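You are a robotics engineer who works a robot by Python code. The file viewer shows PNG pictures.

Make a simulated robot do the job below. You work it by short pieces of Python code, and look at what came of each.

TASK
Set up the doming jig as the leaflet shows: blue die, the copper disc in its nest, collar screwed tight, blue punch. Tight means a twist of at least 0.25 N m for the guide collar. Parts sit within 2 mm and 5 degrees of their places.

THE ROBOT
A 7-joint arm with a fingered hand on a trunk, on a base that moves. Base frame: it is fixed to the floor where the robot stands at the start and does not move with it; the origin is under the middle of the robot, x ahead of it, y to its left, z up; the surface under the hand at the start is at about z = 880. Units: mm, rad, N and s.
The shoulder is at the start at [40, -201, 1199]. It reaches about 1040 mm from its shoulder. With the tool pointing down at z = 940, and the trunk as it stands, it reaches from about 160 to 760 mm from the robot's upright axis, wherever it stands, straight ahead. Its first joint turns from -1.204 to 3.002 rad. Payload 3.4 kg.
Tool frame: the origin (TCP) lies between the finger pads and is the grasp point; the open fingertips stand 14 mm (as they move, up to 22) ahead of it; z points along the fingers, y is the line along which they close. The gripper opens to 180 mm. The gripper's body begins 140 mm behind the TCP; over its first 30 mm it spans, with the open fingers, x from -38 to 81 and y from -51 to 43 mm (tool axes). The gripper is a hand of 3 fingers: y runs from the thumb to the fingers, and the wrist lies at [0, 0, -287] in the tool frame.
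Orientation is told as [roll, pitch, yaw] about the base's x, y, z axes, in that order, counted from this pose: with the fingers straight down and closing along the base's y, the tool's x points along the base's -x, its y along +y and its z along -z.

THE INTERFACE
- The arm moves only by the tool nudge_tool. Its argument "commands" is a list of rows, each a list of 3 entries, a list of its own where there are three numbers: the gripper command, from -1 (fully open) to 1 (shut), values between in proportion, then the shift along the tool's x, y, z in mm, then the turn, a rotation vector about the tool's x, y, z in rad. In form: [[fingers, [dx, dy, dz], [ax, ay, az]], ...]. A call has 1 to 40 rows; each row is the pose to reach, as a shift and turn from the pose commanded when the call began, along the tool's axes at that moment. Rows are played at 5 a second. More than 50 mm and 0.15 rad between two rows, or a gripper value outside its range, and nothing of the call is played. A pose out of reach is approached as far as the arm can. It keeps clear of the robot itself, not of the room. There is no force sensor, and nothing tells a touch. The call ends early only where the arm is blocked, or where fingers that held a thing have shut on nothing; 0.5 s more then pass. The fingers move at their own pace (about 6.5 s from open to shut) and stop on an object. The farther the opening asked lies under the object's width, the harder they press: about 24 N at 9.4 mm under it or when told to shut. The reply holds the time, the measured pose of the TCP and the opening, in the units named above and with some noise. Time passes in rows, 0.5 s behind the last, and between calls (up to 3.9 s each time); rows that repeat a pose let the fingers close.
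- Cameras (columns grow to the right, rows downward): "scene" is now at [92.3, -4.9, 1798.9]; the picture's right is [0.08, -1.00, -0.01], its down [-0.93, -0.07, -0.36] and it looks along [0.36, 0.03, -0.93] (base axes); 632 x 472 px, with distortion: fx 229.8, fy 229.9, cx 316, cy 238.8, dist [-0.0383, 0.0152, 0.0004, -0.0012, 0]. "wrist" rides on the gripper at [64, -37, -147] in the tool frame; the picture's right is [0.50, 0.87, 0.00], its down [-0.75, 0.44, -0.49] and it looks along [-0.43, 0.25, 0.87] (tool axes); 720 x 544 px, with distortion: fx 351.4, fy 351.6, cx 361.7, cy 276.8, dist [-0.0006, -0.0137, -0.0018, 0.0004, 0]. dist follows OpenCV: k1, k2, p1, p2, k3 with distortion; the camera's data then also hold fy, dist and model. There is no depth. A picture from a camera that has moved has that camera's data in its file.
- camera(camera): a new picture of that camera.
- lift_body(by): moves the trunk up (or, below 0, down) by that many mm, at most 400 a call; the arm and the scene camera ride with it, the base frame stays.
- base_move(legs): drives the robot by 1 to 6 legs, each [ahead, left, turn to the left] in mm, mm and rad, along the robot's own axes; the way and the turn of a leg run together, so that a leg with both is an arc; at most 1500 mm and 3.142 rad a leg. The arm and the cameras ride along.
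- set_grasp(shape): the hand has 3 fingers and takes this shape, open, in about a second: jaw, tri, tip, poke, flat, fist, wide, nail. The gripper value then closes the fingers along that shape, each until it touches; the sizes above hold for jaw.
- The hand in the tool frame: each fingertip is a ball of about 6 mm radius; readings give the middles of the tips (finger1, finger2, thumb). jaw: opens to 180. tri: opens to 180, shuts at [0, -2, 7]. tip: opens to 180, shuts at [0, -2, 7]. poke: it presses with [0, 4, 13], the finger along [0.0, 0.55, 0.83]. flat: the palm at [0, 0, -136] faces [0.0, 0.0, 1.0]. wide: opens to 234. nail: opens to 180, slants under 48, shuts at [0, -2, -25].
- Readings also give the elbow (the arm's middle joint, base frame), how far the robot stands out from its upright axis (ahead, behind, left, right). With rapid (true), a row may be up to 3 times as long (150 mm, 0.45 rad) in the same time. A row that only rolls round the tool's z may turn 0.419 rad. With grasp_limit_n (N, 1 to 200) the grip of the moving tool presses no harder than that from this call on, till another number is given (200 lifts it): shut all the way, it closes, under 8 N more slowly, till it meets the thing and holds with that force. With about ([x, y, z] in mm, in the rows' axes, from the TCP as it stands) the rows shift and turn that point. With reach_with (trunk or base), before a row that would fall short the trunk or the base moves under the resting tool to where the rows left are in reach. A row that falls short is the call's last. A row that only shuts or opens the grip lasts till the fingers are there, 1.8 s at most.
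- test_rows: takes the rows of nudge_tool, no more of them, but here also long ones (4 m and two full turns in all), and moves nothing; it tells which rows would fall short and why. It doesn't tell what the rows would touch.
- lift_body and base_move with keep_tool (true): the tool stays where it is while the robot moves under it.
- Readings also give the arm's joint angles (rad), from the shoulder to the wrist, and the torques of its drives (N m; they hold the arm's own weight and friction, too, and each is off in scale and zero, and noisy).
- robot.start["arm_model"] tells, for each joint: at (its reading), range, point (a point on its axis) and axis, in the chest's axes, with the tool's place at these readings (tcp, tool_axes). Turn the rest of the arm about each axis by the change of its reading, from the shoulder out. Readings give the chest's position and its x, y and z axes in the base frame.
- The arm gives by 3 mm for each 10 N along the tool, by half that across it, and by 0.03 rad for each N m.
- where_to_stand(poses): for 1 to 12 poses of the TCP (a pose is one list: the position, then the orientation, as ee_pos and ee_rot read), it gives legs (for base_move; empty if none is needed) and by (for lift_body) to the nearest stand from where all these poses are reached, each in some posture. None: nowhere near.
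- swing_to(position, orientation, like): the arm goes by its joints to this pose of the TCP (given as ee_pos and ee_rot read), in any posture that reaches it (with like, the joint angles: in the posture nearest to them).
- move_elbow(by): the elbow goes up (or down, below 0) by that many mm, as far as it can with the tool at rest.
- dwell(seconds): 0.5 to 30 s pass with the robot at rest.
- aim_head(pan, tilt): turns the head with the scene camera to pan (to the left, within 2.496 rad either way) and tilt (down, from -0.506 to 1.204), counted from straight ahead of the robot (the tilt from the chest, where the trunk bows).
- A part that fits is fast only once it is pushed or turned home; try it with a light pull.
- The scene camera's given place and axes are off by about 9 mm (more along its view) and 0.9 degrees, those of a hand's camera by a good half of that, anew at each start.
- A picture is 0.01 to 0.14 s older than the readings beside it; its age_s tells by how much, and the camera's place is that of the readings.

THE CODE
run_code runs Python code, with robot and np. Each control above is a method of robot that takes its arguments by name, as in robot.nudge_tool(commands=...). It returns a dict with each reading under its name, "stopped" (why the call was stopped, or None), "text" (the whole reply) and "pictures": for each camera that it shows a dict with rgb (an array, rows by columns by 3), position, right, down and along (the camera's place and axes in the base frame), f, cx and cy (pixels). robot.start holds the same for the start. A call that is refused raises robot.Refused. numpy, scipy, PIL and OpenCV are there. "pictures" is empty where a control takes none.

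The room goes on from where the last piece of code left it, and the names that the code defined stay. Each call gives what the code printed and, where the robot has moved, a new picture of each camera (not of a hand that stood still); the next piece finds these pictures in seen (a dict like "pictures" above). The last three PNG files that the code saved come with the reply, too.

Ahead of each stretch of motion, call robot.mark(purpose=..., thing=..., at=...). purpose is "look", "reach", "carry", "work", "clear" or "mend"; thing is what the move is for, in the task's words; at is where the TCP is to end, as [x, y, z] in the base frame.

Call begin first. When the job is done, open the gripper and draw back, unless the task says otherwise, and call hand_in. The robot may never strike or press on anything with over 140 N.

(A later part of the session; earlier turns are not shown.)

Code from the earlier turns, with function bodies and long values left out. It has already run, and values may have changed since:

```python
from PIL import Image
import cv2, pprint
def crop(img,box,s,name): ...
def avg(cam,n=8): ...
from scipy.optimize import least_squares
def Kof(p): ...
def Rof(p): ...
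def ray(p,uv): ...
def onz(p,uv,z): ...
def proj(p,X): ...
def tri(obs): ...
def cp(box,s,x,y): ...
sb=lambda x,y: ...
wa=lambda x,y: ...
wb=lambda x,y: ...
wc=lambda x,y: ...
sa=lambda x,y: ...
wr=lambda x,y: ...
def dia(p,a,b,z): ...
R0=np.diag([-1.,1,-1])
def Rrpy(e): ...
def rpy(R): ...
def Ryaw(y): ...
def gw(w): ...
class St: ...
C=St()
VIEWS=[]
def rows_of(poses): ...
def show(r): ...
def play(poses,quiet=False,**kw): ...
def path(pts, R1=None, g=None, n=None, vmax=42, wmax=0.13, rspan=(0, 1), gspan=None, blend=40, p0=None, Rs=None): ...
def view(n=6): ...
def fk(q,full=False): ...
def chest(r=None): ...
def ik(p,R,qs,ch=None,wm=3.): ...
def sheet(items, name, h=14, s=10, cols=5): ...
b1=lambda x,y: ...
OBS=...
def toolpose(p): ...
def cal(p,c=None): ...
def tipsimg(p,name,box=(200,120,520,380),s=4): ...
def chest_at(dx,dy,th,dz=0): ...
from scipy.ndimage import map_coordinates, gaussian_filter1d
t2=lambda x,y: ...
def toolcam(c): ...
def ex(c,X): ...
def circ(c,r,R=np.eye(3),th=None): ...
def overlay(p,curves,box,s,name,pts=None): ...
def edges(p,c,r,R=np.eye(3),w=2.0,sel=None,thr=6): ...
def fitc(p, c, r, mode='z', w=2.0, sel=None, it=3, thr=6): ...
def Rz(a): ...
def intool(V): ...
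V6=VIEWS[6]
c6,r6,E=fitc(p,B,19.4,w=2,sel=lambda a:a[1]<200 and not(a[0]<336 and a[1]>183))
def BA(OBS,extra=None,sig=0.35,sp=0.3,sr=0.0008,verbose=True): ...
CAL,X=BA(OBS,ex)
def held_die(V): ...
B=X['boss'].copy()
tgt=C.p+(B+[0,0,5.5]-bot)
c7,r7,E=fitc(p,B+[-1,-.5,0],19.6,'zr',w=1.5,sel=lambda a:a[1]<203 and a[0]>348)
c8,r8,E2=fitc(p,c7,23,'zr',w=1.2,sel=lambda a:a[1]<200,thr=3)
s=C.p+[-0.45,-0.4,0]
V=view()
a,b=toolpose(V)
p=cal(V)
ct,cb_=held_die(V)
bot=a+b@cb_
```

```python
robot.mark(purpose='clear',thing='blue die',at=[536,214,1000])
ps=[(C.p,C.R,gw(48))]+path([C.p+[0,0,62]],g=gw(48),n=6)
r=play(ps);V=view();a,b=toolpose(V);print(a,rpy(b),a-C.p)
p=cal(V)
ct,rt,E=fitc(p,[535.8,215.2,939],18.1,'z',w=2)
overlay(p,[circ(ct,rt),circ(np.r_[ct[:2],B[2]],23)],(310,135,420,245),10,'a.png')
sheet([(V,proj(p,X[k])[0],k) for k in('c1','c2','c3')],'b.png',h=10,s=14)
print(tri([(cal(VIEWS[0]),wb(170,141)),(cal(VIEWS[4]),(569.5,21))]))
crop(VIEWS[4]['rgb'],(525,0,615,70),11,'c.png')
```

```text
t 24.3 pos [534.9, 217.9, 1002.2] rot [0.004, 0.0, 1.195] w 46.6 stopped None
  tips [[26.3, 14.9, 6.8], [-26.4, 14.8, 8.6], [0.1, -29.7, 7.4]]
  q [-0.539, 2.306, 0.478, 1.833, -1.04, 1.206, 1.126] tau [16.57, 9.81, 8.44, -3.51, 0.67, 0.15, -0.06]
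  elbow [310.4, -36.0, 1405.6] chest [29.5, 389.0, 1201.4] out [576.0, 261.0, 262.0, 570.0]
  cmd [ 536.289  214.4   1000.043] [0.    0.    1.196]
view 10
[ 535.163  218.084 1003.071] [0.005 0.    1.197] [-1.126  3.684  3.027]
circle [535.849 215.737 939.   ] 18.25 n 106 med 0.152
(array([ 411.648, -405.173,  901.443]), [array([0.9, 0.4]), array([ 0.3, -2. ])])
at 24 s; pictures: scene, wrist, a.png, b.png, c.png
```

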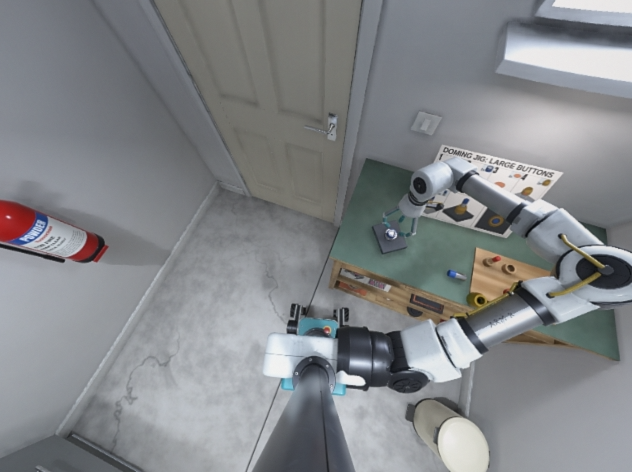

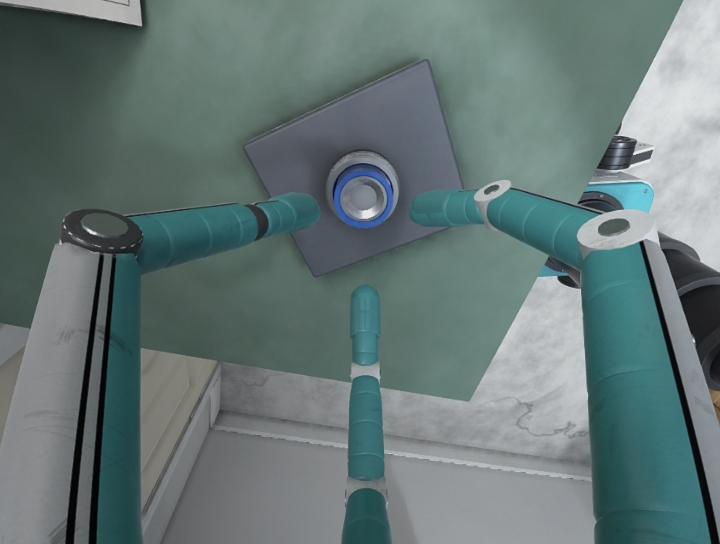

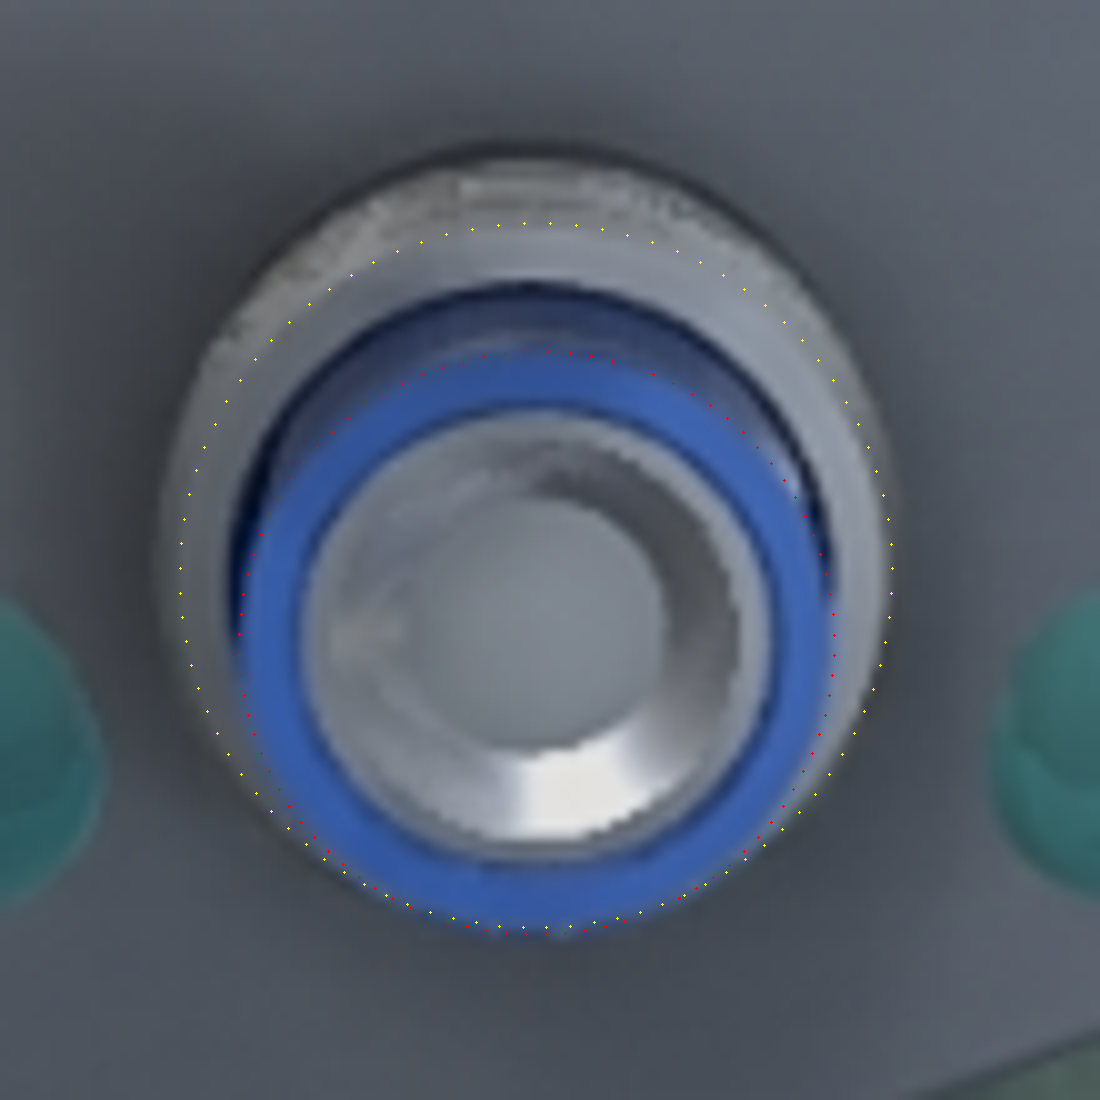

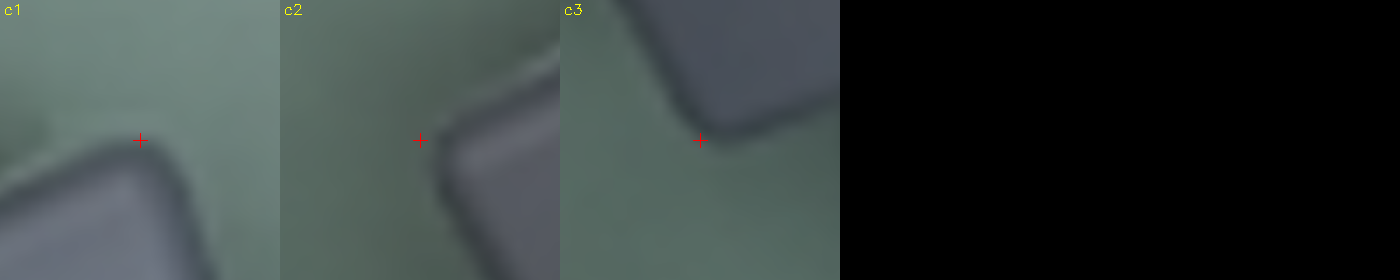

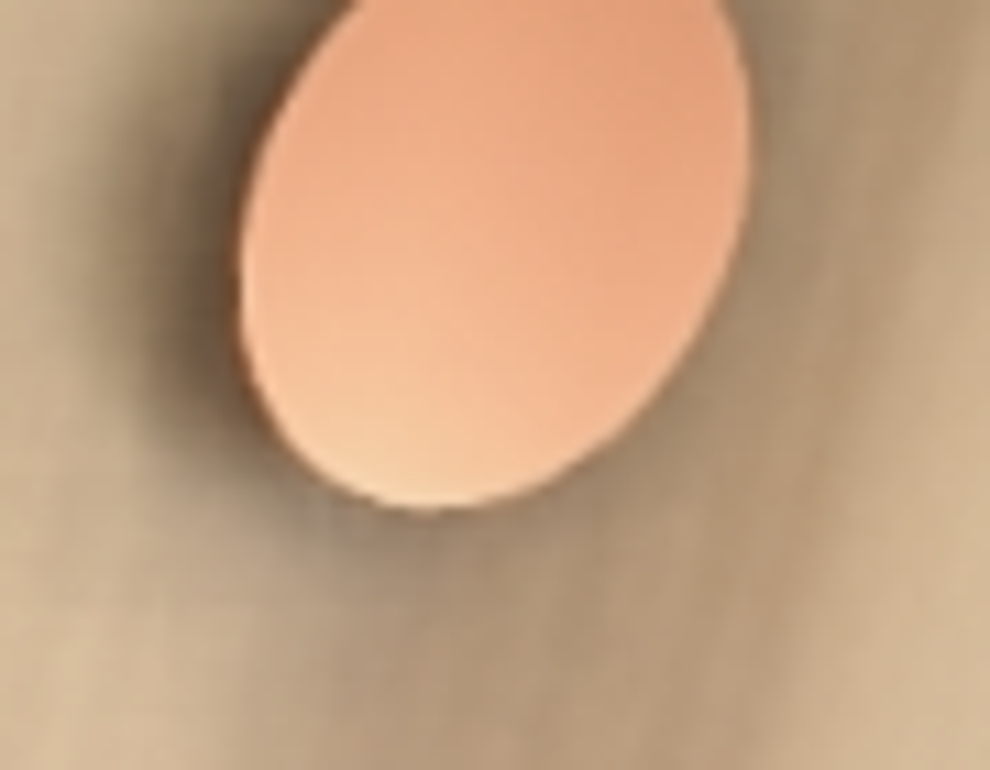

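```python
V10=VIEWS[10];JIGCMD=C.p.copy()
p=cal(V10);cbo,_,E=fitc(p,[536,215.7,B[2]],23,'zr',w=1.2,sel=lambda a:a[1]<205,thr=3);cbi,_,E=fitc(p,cbo,19.6,'zr',w=.8,sel=lambda a:a[1]<192,thr=3)
ctt,_,E=fitc(p,np.r_[cbo[:2],940],18.15,'xy',w=1.5)
ps=path([[450,-205,1000]],Ryaw(-0.6),gw(46),wmax=0.145)
print(len(ps),robot.test_rows(commands=rows_of(ps+[(np.array([411,-405,960.]),Ryaw(-0.6),0),(np.array([411,-405,905.]),Ryaw(-0.6),0)]))['text'])
```

```text
circle [536.221 216.014 925.86 ] 23 n 61 med 0.064
circle [536.196 215.778 925.86 ] 19.6 n 58 med 0.059
circle [536.221 216.014 938.286] 18.15 n 108 med 0.243
20 every row is in reach
fingertips at the last pose, as now bent (base frame): [[396.0, -376.0, 900.0], [439.0, -405.0, 899.0], [392.0, -427.0, 900.0]]
at 24 s; pictures: scene, wrist
```

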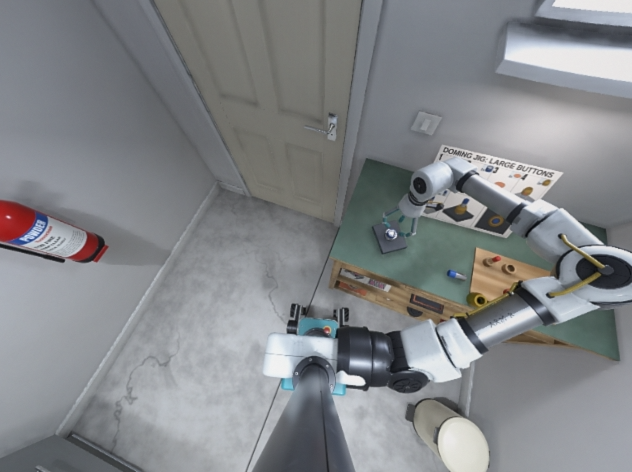

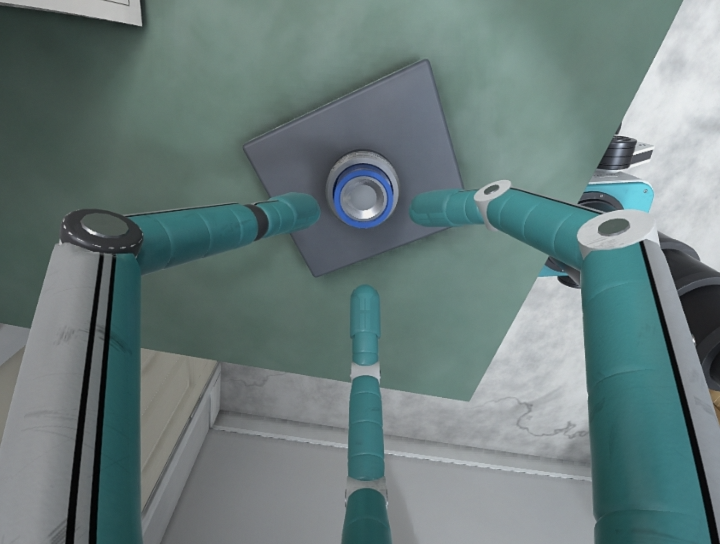

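```python
robot.mark(purpose='reach',thing='copper disc',at=[411,-405,910])
ps=path([[450,-205,1000]],Ryaw(-0.6),wmax=0.145)
r=play(ps);V=view();a,b=toolpose(V);print(a,rpy(b),a-C.p)
uv=proj(cal(V),[411,-405,902])[0].astype(int);print(uv)
x0=max(0,uv[0]-40);crop(V['rgb'],(x0,uv[1]-40,x0+90,uv[1]+40),12,'a.png')
```

```text
t 28.8 pos [449.7, -201.5, 1001.8] rot [0.002, 0.005, -0.599] w 46.6 stopped None
  tips [[26.3, 14.9, 6.8], [-26.4, 14.8, 8.6], [0.1, -29.7, 7.4]]
  q [0.569, 2.058, -0.805, 1.503, -1.127, 1.374, 1.951] tau [3.46, 19.75, 9.61, -2.49, 0.69, 0.05, 0.0]
  elbow [95.6, -156.1, 1350.9] chest [27.0, 387.1, 1199.4] out [394.0, 261.0, 261.0, 779.0]
  cmd [ 450. -205. 1000.] [ 0.   0.  -0.6]
view 11
[ 449.892 -202.94  1003.165] [ 0.     0.002 -0.601] [-0.108  2.06   3.165]
[ 66 157]
at 29 s; pictures: scene, wrist, a.png
```

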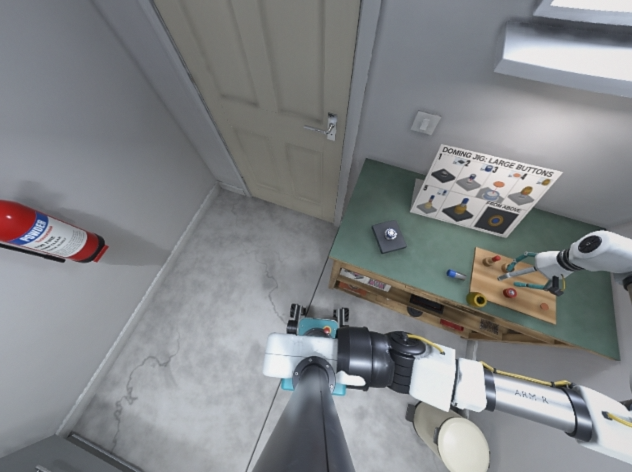

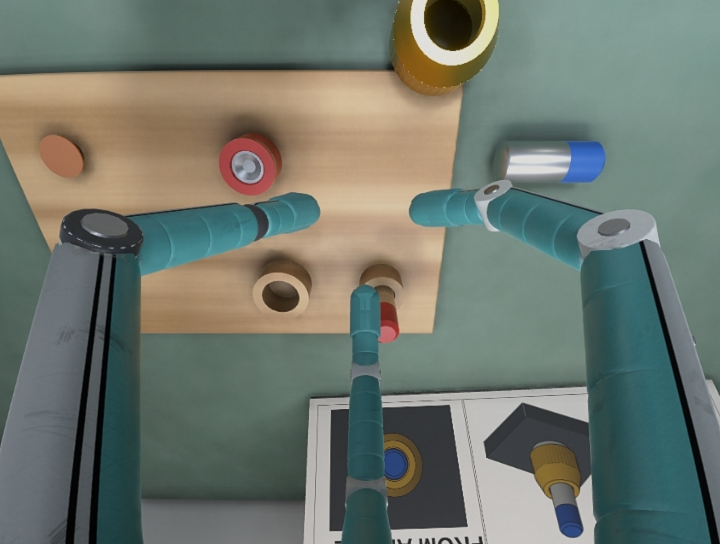

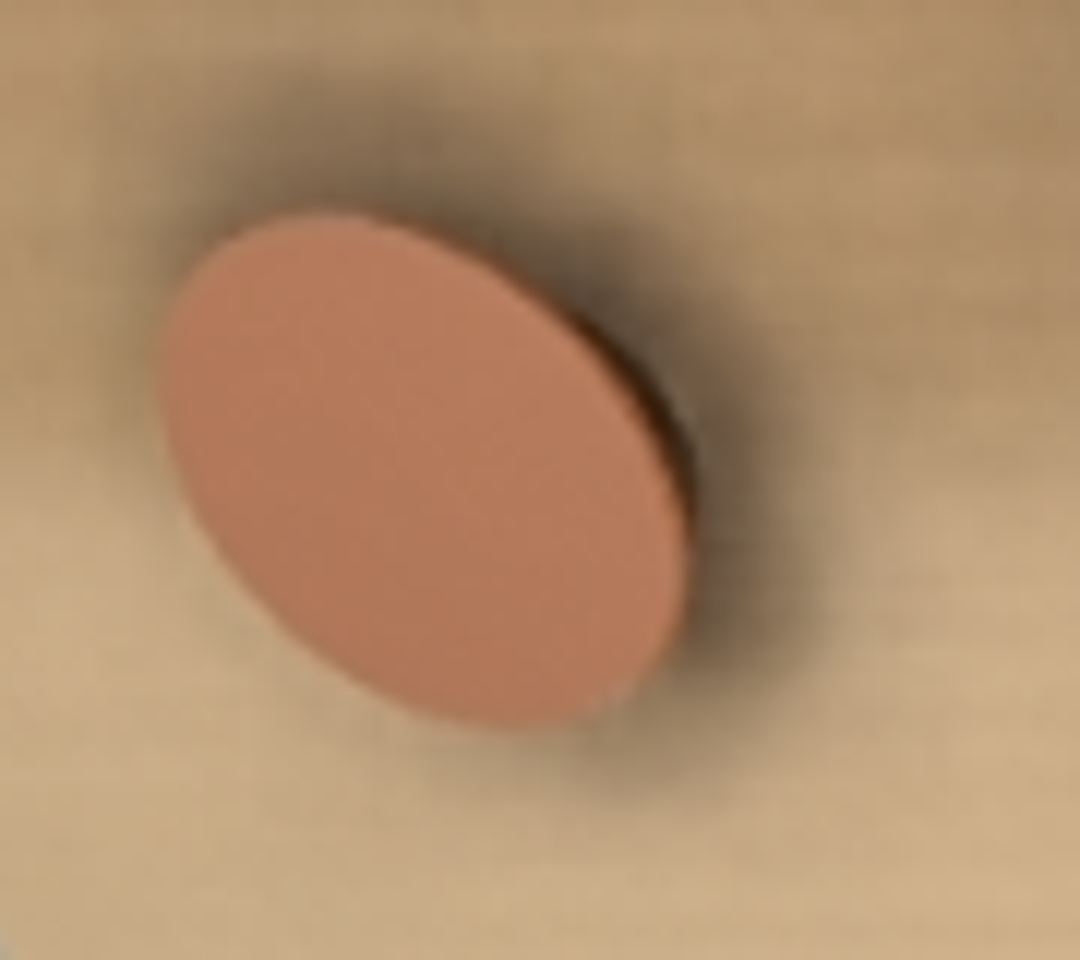

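```python
V11=VIEWS[11]
def obs_circle(name,c,r,vs,w=3,sels={},thr=6):
    OBS[name]={}
    for v in vs:
        p=cal(VIEWS[v]);print(name,v,end=' ');inside=lambda a:4<a[0]<715 and 4<a[1]<539 and (sels[v](a) if v in sels else True)
        cc,rr,E=fitc(p,c,r,'z',w=w if v else min(w,2),sel=inside,it=4,thr=thr);OBS[name][v]=tuple(proj(p,cc)[0])
d11=cp((26,117),12,425,470);print(tri([(cal(VIEWS[0]),wb(170,141)),(cal(VIEWS[4]),(569.5,21)),(cal(V11),d11)]))
D0=tri([(cal(VIEWS[0]),wb(170,141)),(cal(VIEWS[4]),(569.5,21)),(cal(V11),d11)])[0]
obs_circle('disc',D0,14.2,[0,4,11])
obs_circle('red',X['red'],18,[0,1,11],w=2)
def line_pts(p,a,b,w=3,n=40,chan=None,thr=4):
    T=np.linspace(0,1,n)[:,None];A=np.array(a,float);Bb=np.array(b,float);uv=proj(p,A+(Bb-A)*T);t=proj(p,A+(Bb-A)*(T+1e-3))-uv;nn=np.c_[t[:,1],-t[:,0]];nn/=np.linalg.norm(nn,axis=1)[:,None]
    d=np.arange(-w-1,w+1.01,0.1);out=[];im=p['rgb'].astype(float)
    for u,m in zip(uv,nn):
        if not(5<u[0]<im.shape[1]-5 and 5<u[1]<im.shape[0]-5): continue
        q=u+np.outer(d,m);pr=np.array([map_coordinates(im[:,:,k],[q[:,1],q[:,0]],order=1) for k in range(3)])
        g=np.linalg.norm(gaussian_filter1d(pr,5,axis=1,order=1,mode='nearest'),axis=0)*10;g=g[10:-10];i=g.argmax()
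        if 0<i<len(g)-1 and g[i]>thr: out.append(q[10+i])
    return np.array(out)
def corner(p,c,d1,d2,L=28,w=4):
    ls=[]
    for d in(d1,d2):
        d=np.array(d,float);d/=np.linalg.norm(d);E=line_pts(p,c+5*d,c+L*d,w=w);l=cv2.fitLine(E.astype(np.float32),cv2.DIST_L1,0,0.01,0.01).ravel();ls.append(l)
    t=np.linalg.solve(np.c_[ls[0][:2],-ls[1][:2]],ls[1][2:]-ls[0][2:]);return tuple(ls[0][2:]+t[0]*ls[0][:2])
zb=X['bc'][2];p0=cal(VIEWS[0]);BC={'bc':X['bc'],'bc2':onz(p0,(208,237),zb),'bc3':onz(p0,(283,89.5),zb),'bc4':onz(cal(V11),(464,69),zb)};print(BC)
def bcorner(k,v):
    ks=list(BC);i=ks.index(k);OBS.setdefault(k,{})[v]=corner(cal(VIEWS[v]),BC[k],BC[ks[i-1]]-BC[k],BC[ks[(i+1)%4]]-BC[k],L=28 if v else 50)
for k,vs in (('bc',[1,2,3,4,11]),):
    for v in vs: bcorner(k,v)
OBS['abr'].update({3:(266.7,347.3),4:(213,254),11:(330,409)});del OBS['abr'][4]
OBS['lbr'].update({3:(275,304),11:(309.7,397.5)});OBS['lbl'][4]=(284,498);OBS['atr'][11]=(328.5,534)
sheet([(VIEWS[v],o[v],k+' '+str(v)) for k,o in OBS.items() for v in o if v in(3,4,11) and k not in('disc','red')],'a.png',h=10,s=12,cols=5)
crop(V11['rgb'],(380,0,620,200),5,'b.png')
im=Image.fromarray(V11['rgb']).crop((475,395,605,544)).rotate(180).resize((910,1043),Image.BICUBIC);im.save('c.png')
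```

```text
(array([ 410.935, -405.579,  903.639]), [array([0.5, 0.1]), array([ 3.4, -3.4]), array([3.3, 2. ])])
disc 0 circle [ 411.568 -405.937  903.639] 14.05 n 120 med 0.11
disc 4 circle [ 412.939 -404.925  903.639] 14.09 n 82 med 0.059
disc 11 circle [ 409.981 -407.741  903.639] 14.3 n 120 med 0.103
red 0 circle [ 427.331 -276.725  916.684] 17.98 n 120 med 0.124
red 1 circle [ 426.576 -276.834  916.684] 17.97 n 118 med 0.063
red 11 circle [ 426.101 -277.58   916.684] 18.1 n 118 med 0.065
{'bc': array([ 592.785, -151.105,  892.337]), 'bc2': array([ 564.08 , -468.78 ,  892.337]), 'bc3': array([ 357.861, -450.434,  892.337]), 'bc4': array([ 382.657, -133.861,  892.337])}
at 29 s; pictures: a.png, b.png, c.png
```

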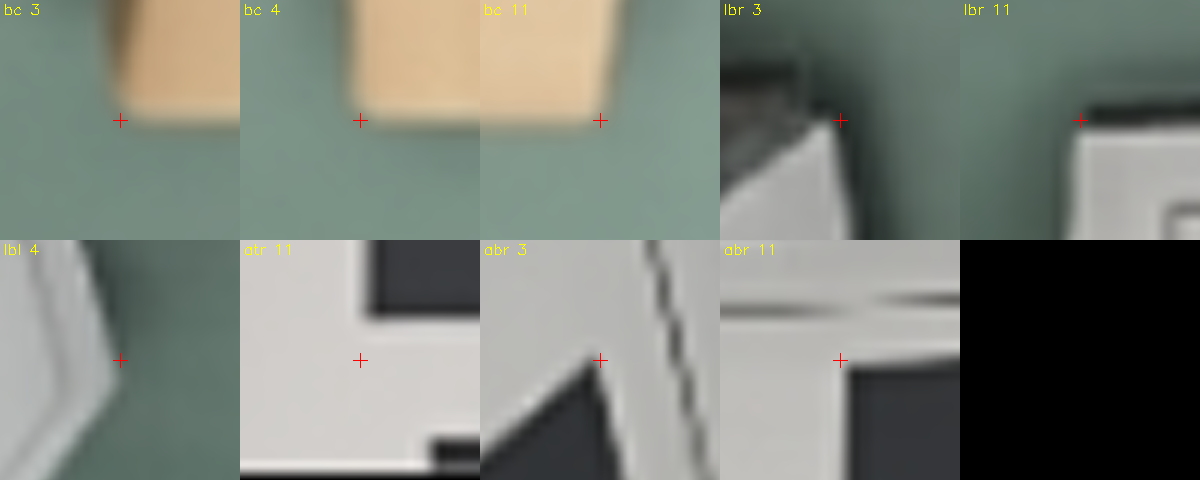

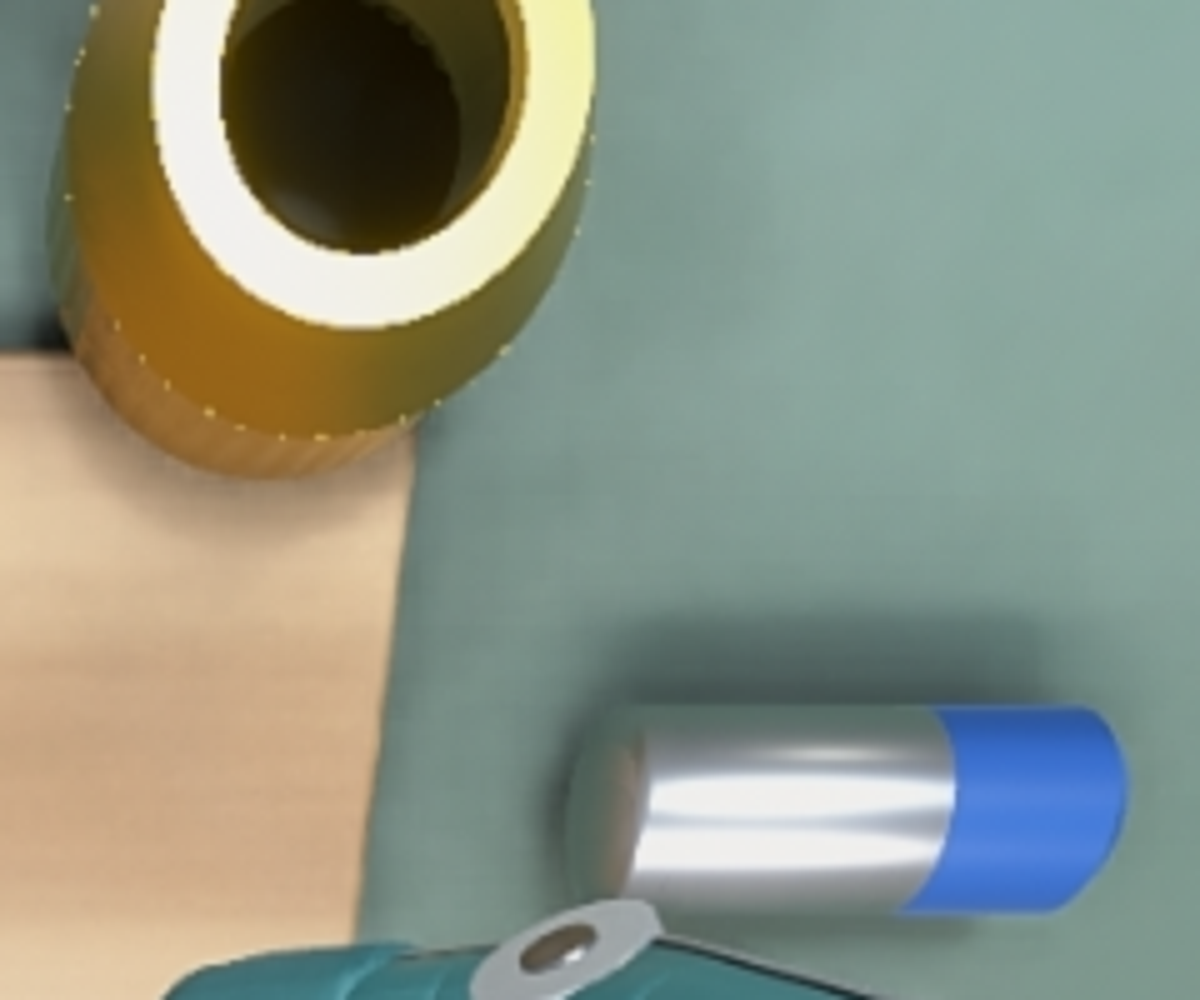

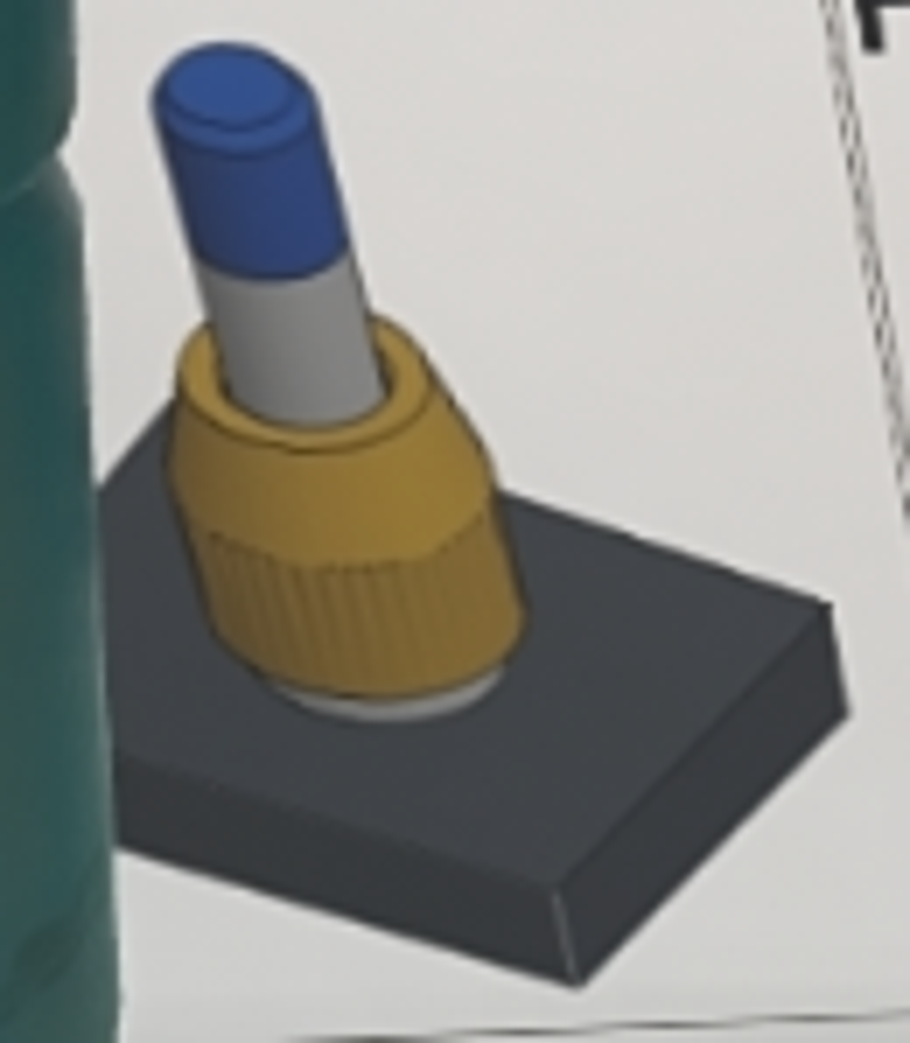

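```python
OBS['lbr'][3]=(274.2,303.5);OBS['lbr'][11]=(309.4,398.2);OBS['lbl'][4]=(284,499.5);OBS['atr'][11]=(329.0,530.6);OBS['abr'][3]=(266.3,346.8);OBS['abr'][11]=(330.5,409.6);OBS['bc'][4]=(OBS['bc'][4][0]-0.4,OBS['bc'][4][1])
CAL,X=BA(OBS,ex,sp=0.6,sr=0.001)
D=X['disc']
r=play(path([[D[0]+4,D[1]+10,985],[D[0],D[1]-2.5,942]],n=10));V=view();a,b=toolpose(V);print(a,rpy(b),a-C.p)
p=cal(V);c,rr,E=fitc(p,D,14,'z',w=6);overlay(p,[circ(c,rr)],(290,160,440,310),7,'a.png')
```

```text
cal [-6.017  2.937  0.123] [-0.664 -5.122  4.777] sd [0.672 0.38  3.499] [1.25  1.653 1.342] cost 23.67239674051583
  die [ 620.489 -319.811  905.786]
  red [ 427.441 -276.288  917.221]
  rp [ 534.41  -195.025  961.953]
  c1 [509.048 136.804 903.676]
  c2 [619.258 202.099 903.727]
  c3 [564.039 295.419 903.83 ]
  c1b [509.127 136.605 884.535]
  boss [536.342 216.464 925.729]
  bc [ 593.192 -149.947  891.822]
  lbr [ 673.199 -277.987  888.61 ]
  lbl [683.371 142.782 888.576]
  atr [ 730.758 -256.108  989.561]
  abr [ 679.589 -255.153  899.134]
  disc [ 411.746 -405.295  904.524]
  view 0 [-0.229  0.108  0.304] [ 0.599 -0.637  0.086]
  view 1 [-0.424 -0.421 -0.29 ] [-0.556 -0.439 -0.029]
  view 2 [ 0.118 -0.478 -0.13 ] [-0.121 -0.249  0.159]
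  view 3 [ 0.062  0.259 -0.574] [-0.204  0.237 -0.399]
  view 4 [1.481 0.55  0.139] [0.394 0.7   0.286]
  view 5 [-0.003  0.026  0.361] [-0.023  0.194 -0.078]
  view 6 [-0.082  0.331 -0.219] [-0.163 -0.074  0.191]
  view 11 [0.009 0.805 0.384] [ 0.065  0.728 -0.11 ]
t 31.2 pos [411.0, -407.6, 944.7] rot [0.002, 0.005, -0.599] w 46.6 stopped None
  tips [[26.3, 14.9, 6.8], [-26.4, 14.8, 8.6], [0.1, -29.7, 7.4]]
  q [0.571, 1.855, -0.993, 0.817, -1.066, 1.414, 1.375] tau [4.05, 24.81, 6.81, -2.65, 0.71, -0.07, 0.07]
  elbow [134.8, -173.6, 1279.8] chest [28.9, 384.8, 1199.8] out [316.0, 261.0, 261.0, 949.0]
  cmd [ 411.746 -407.795  942.   ] [ 0.   0.  -0.6]
view 12
[ 411.067 -407.082  945.336] [ 0.002  0.004 -0.599] [-0.679  0.714  3.336]
circle [ 411.103 -404.624  904.524] 14.04 n 120 med 0.056
at 31 s; pictures: scene, wrist, a.png
```

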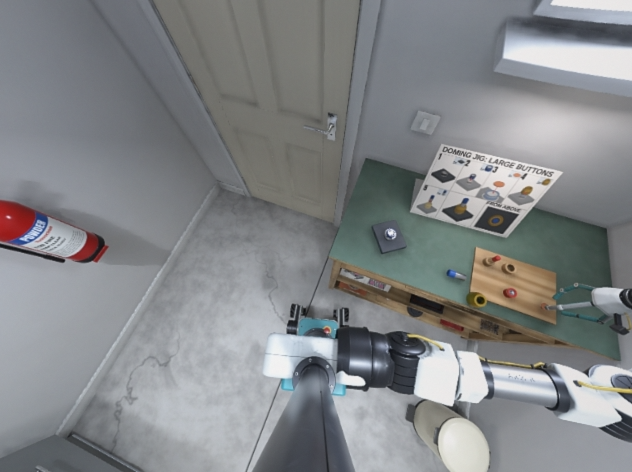

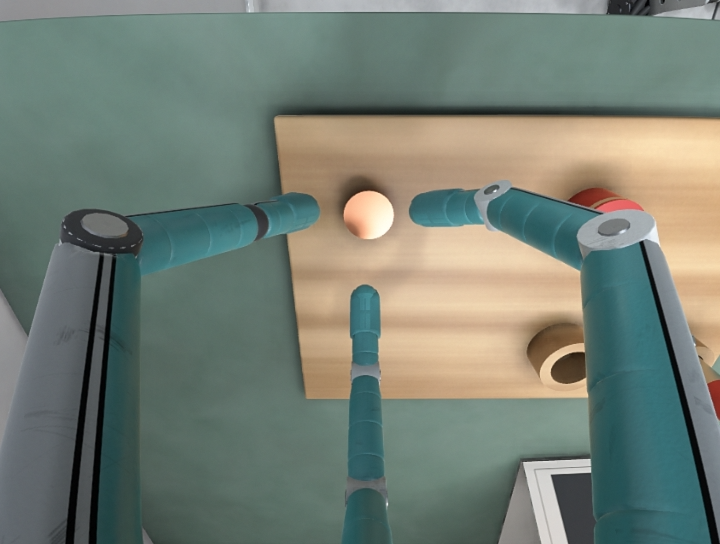

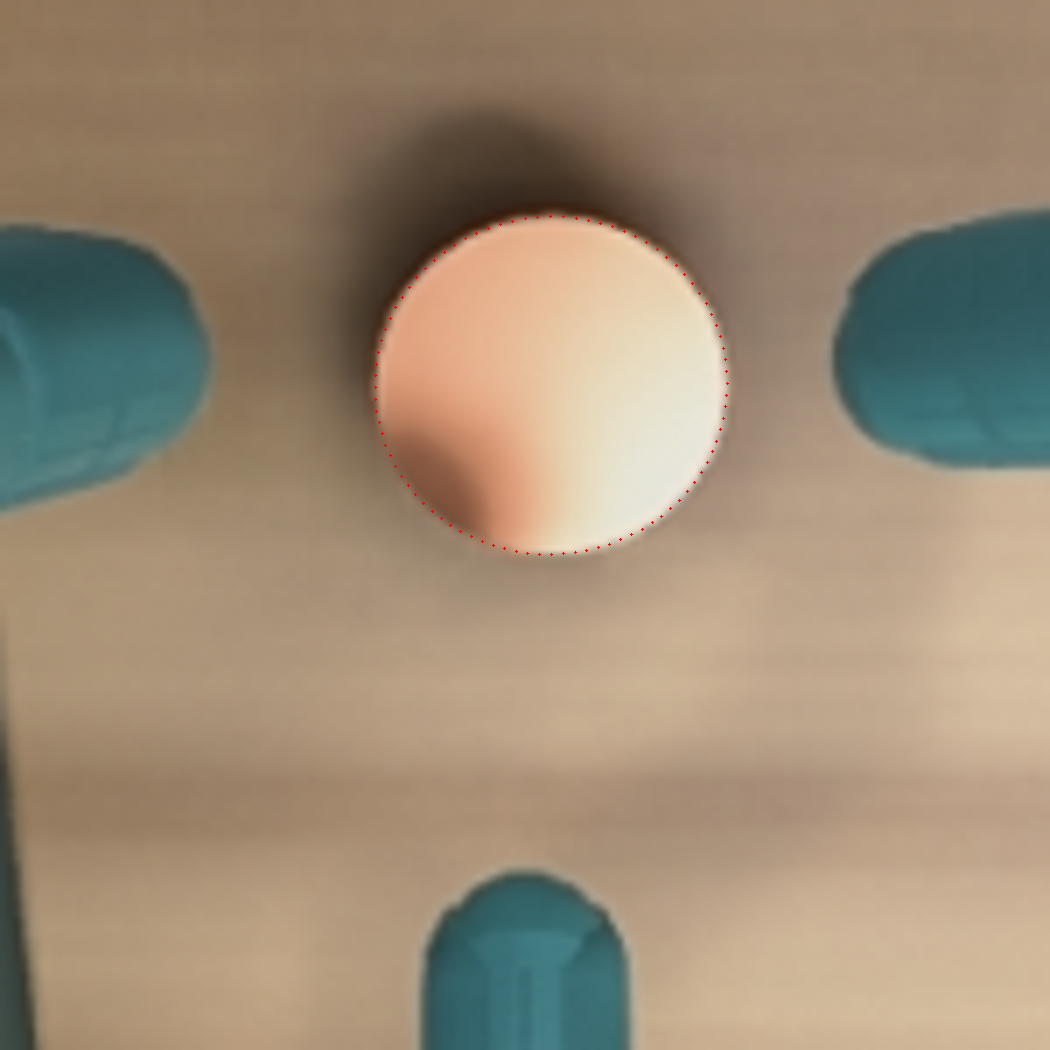

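```python
V12=VIEWS[12]
OBS['disc'][12]=tuple(proj(cal(V12),c)[0])
for k in('bc2','bc3'):
    for v in(0,12): bcorner(k,v)
OBS['lbr'][12]=(522.5,461);OBS['abr'][12]=(549.5,475)
sheet([(VIEWS[v],o[v],k+' '+str(v)) for k,o in OBS.items() for v in o if (v==12 or k in('bc2','bc3')) and k not in('disc','red')],'a.png',h=10,s=12,cols=6)
tc=toolcam(CAL);TIPE=[]
def tip_edges(V,i,half=42):
    t=V['tips'][i];q=dict(tc);q['rgb']=V['rgb'];d=t-q['position'];L=np.linalg.norm(d);d/=L
    inw=np.r_[-t[:2]/np.linalg.norm(t[:2]),1.0 if np.linalg.norm(t[:2])<60 else 4];e1=inw-d*(inw@d);e1/=np.linalg.norm(e1);e2=np.cross(d,e1)
    c0=proj(q,t)[0];dr=proj(q,t+e1)[0]-c0;dr/=np.linalg.norm(dr)
    return edges(q,t,6,np.c_[e1,e2,d],w=3.5,sel=lambda a:(a-c0)@dr/np.linalg.norm(a-c0)>np.cos(np.radians(half))),np.c_[e1,e2,d]
tiles=[]
for v in(0,2,12):
    row=[]
    for i in range(3):
        E,Rr=tip_edges(VIEWS[v],i);TIPE.append((v,i,E));q=dict(tc);q['rgb']=VIEWS[v]['rgb'];u=proj(q,VIEWS[v]['tips'][i])[0].astype(int)
        overlay(q,[circ(VIEWS[v]['tips'][i],6,Rr)],(u[0]-28,u[1]-28,u[0]+28,u[1]+28),7,'/tmp/t.png',pts=E);row.append(np.array(Image.open('/tmp/t.png')))
    tiles.append(np.hstack(row))
Image.fromarray(np.vstack(tiles)).save('b.png')
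```

```text
at 31 s; pictures: a.png, t.png, b.png
```

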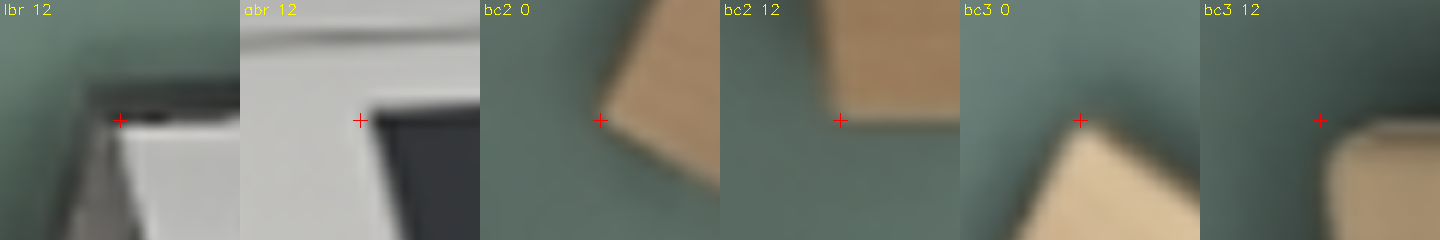

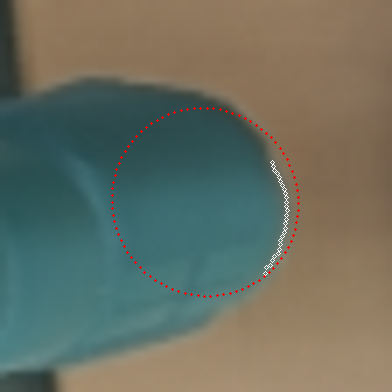

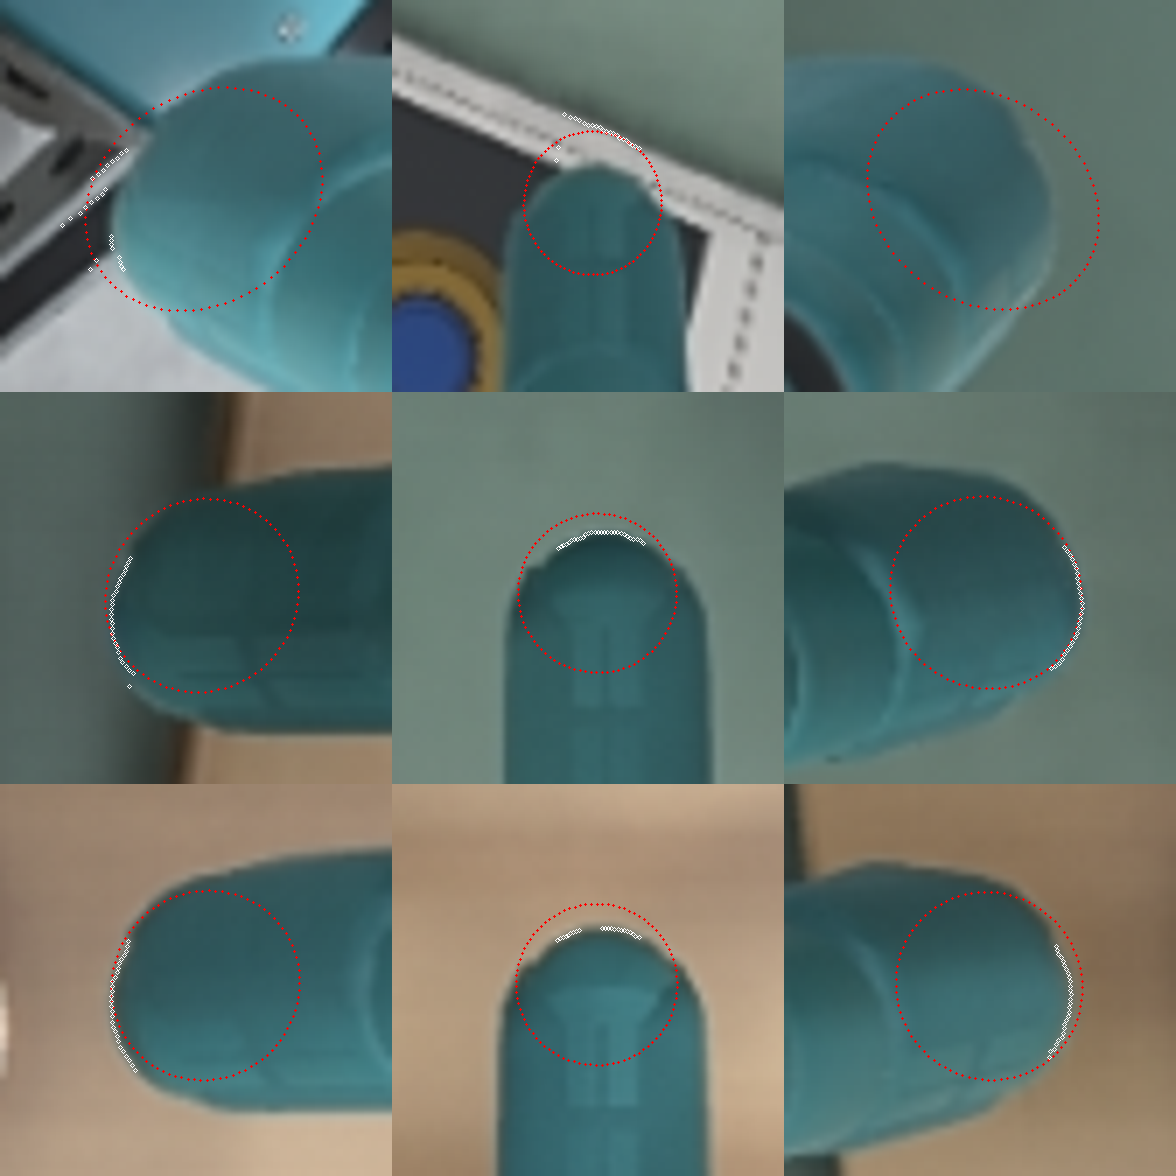

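```python
OBS['lbr'][12]=(522.3,461.6);OBS['abr'][12]=(550.2,474.0);OBS['bc2'][12]=(OBS['bc2'][12][0]-0.3,OBS['bc2'][12][1])
TE=[(v,i,E[::4]) for v,i,E in TIPE if v!=0]
def t0(i,x,y):
    u=proj(tc,VIEWS[0]['tips'][i])[0].astype(int);return cp((u[0]-28,u[1]-28),7,x,y)
TE+=[(0,0,np.array([t0(0,111,232),t0(0,123,270)])),(0,1,np.array([t0(1,595-392,166)])),(0,2,np.array([t0(2,1058-784,232),t0(2,1045-784,275)]))]
def ex2(c,X):
    t=toolcam(c);out=[]
    for v,i,E in TE:
        rr=[]
        for e in E:
            o,d=ray(t,e);rr.append(np.linalg.norm(np.cross(VIEWS[v]['tips'][i]-o,d))-6)
        out.append(np.mean(rr)/0.4)
    return np.r_[ex(c,X),out,(X['bc'][2]-X['bc2'][2])/0.3,(X['bc'][2]-X['bc3'][2])/0.3]
CAL,X=BA(OBS,ex2,sp=0.6,sr=0.001);print(ex2(CAL,X))
p=cal(V12);c,rr,E=fitc(p,X['disc'],14,'z',w=3);c2,_,_=fitc(p,c,14.0,'r')
a,b=toolpose(V12);print('disc in tool',b.T@(c-a),b.T@(c2-a))
```

```text
cal [-6.296  3.253  3.953] [-0.32  -5.091  5.23 ] sd [0.368 0.279 0.451] [1.235 1.366 1.207] cost 31.971826486717625
  die [ 620.223 -319.438  902.218]
  red [ 427.374 -275.912  913.666]
  rp [ 534.278 -194.684  958.258]
  c1 [508.926 137.055 899.987]
  c2 [619.107 202.268 900.03 ]
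  c3 [563.95  295.54  900.144]
  c1b [509.005 136.849 880.866]
  boss [536.247 216.667 922.035]
  bc [ 593.013 -149.711  888.196]
  lbr [ 672.902 -277.599  884.985]
  lbl [683.167 142.947 884.892]
  atr [ 730.493 -255.783  985.768]
  abr [ 679.378 -254.643  895.176]
  disc [ 411.75  -404.893  900.907]
  bc2 [ 566.776 -467.029  888.21 ]
  bc3 [ 357.836 -450.171  888.219]
  view 0 [-0.03   0.172  0.088] [ 0.8   -0.501 -0.044]
  view 1 [-0.345 -0.32  -0.286] [-0.731 -0.196 -0.132]
  view 2 [ 0.088 -0.338 -0.184] [-0.2   -0.189  0.14 ]
  view 3 [ 0.026  0.403 -0.629] [-0.287  0.312 -0.401]
  view 4 [1.431 0.508 0.111] [ 0.2    0.777 -0.014]
  view 5 [ 0.022 -0.055  0.349] [ 0.017  0.146 -0.097]
  view 6 [-0.065  0.219 -0.247] [-0.116 -0.147  0.186]
  view 11 [0.29  0.764 0.297] [ 0.315  0.881 -0.432]
  view 12 [-0.703  0.041  0.469] [-0.213 -0.617  0.992]
[-0.141 -0.522  0.311 -0.755 -1.184  0.167  0.835  1.712  0.793 -0.229 -0.492  0.535 -0.939 -0.678 -0.045 -0.074]
circle [ 411.358 -404.476  900.907] 14.02 n 120 med 0.055
circle [ 411.257 -404.474  901.191] 14.0 n 120 med 0.057
disc in tool [ 1.068  2.24  44.437] [ 1.154  2.185 44.154]
at 31 s; pictures: none, as the robot has not moved
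```

```python
tgt=C.p+C.R@np.array([1.1,2.2,37.0])
r=play(path([tgt],g=gw(35),n=6),grasp_limit_n=5);V=view();a,b=toolpose(V);print(a,rpy(b),a-C.p)
def held_disc(V,z=-7.5,sel=None):
    q=intool(V);c,rr,E=fitc(q,[0,0,z],14.0,'r',w=4,it=4,sel=sel);print('disc in tool',R0@c);overlay(q,[circ(c,14)],(305,175,425,300),9,'a.png',pts=E);return R0@c
dt=held_disc(V)
```

```text
t 32.9 pos [411.6, -404.0, 907.6] rot [0.002, 0.005, -0.599] w 34.5 stopped None
  tips [[20.1, 11.8, 7.4], [-20.1, 10.7, 7.2], [0.4, -25.1, 7.0]]
  q [0.592, 1.834, -1.089, 0.852, -1.028, 1.332, 1.384] tau [2.85, 23.86, 7.57, -2.81, 0.55, 0.05, -0.03]
  elbow [136.1, -176.0, 1272.1] chest [28.9, 384.9, 1199.9] out [314.0, 261.0, 261.0, 947.0]
  cmd [ 412.081 -405.359  905.   ] [ 0.   0.  -0.6]
view 13
[ 411.765 -403.015  907.486] [ 0.003  0.003 -0.6  ] [-0.316  2.343  2.486]
circle [ 0.781 -1.387 -6.31 ] 14.0 n 120 med 0.046
disc in tool [-0.781 -1.387  6.31 ]
at 33 s; pictures: scene, wrist, a.png
```

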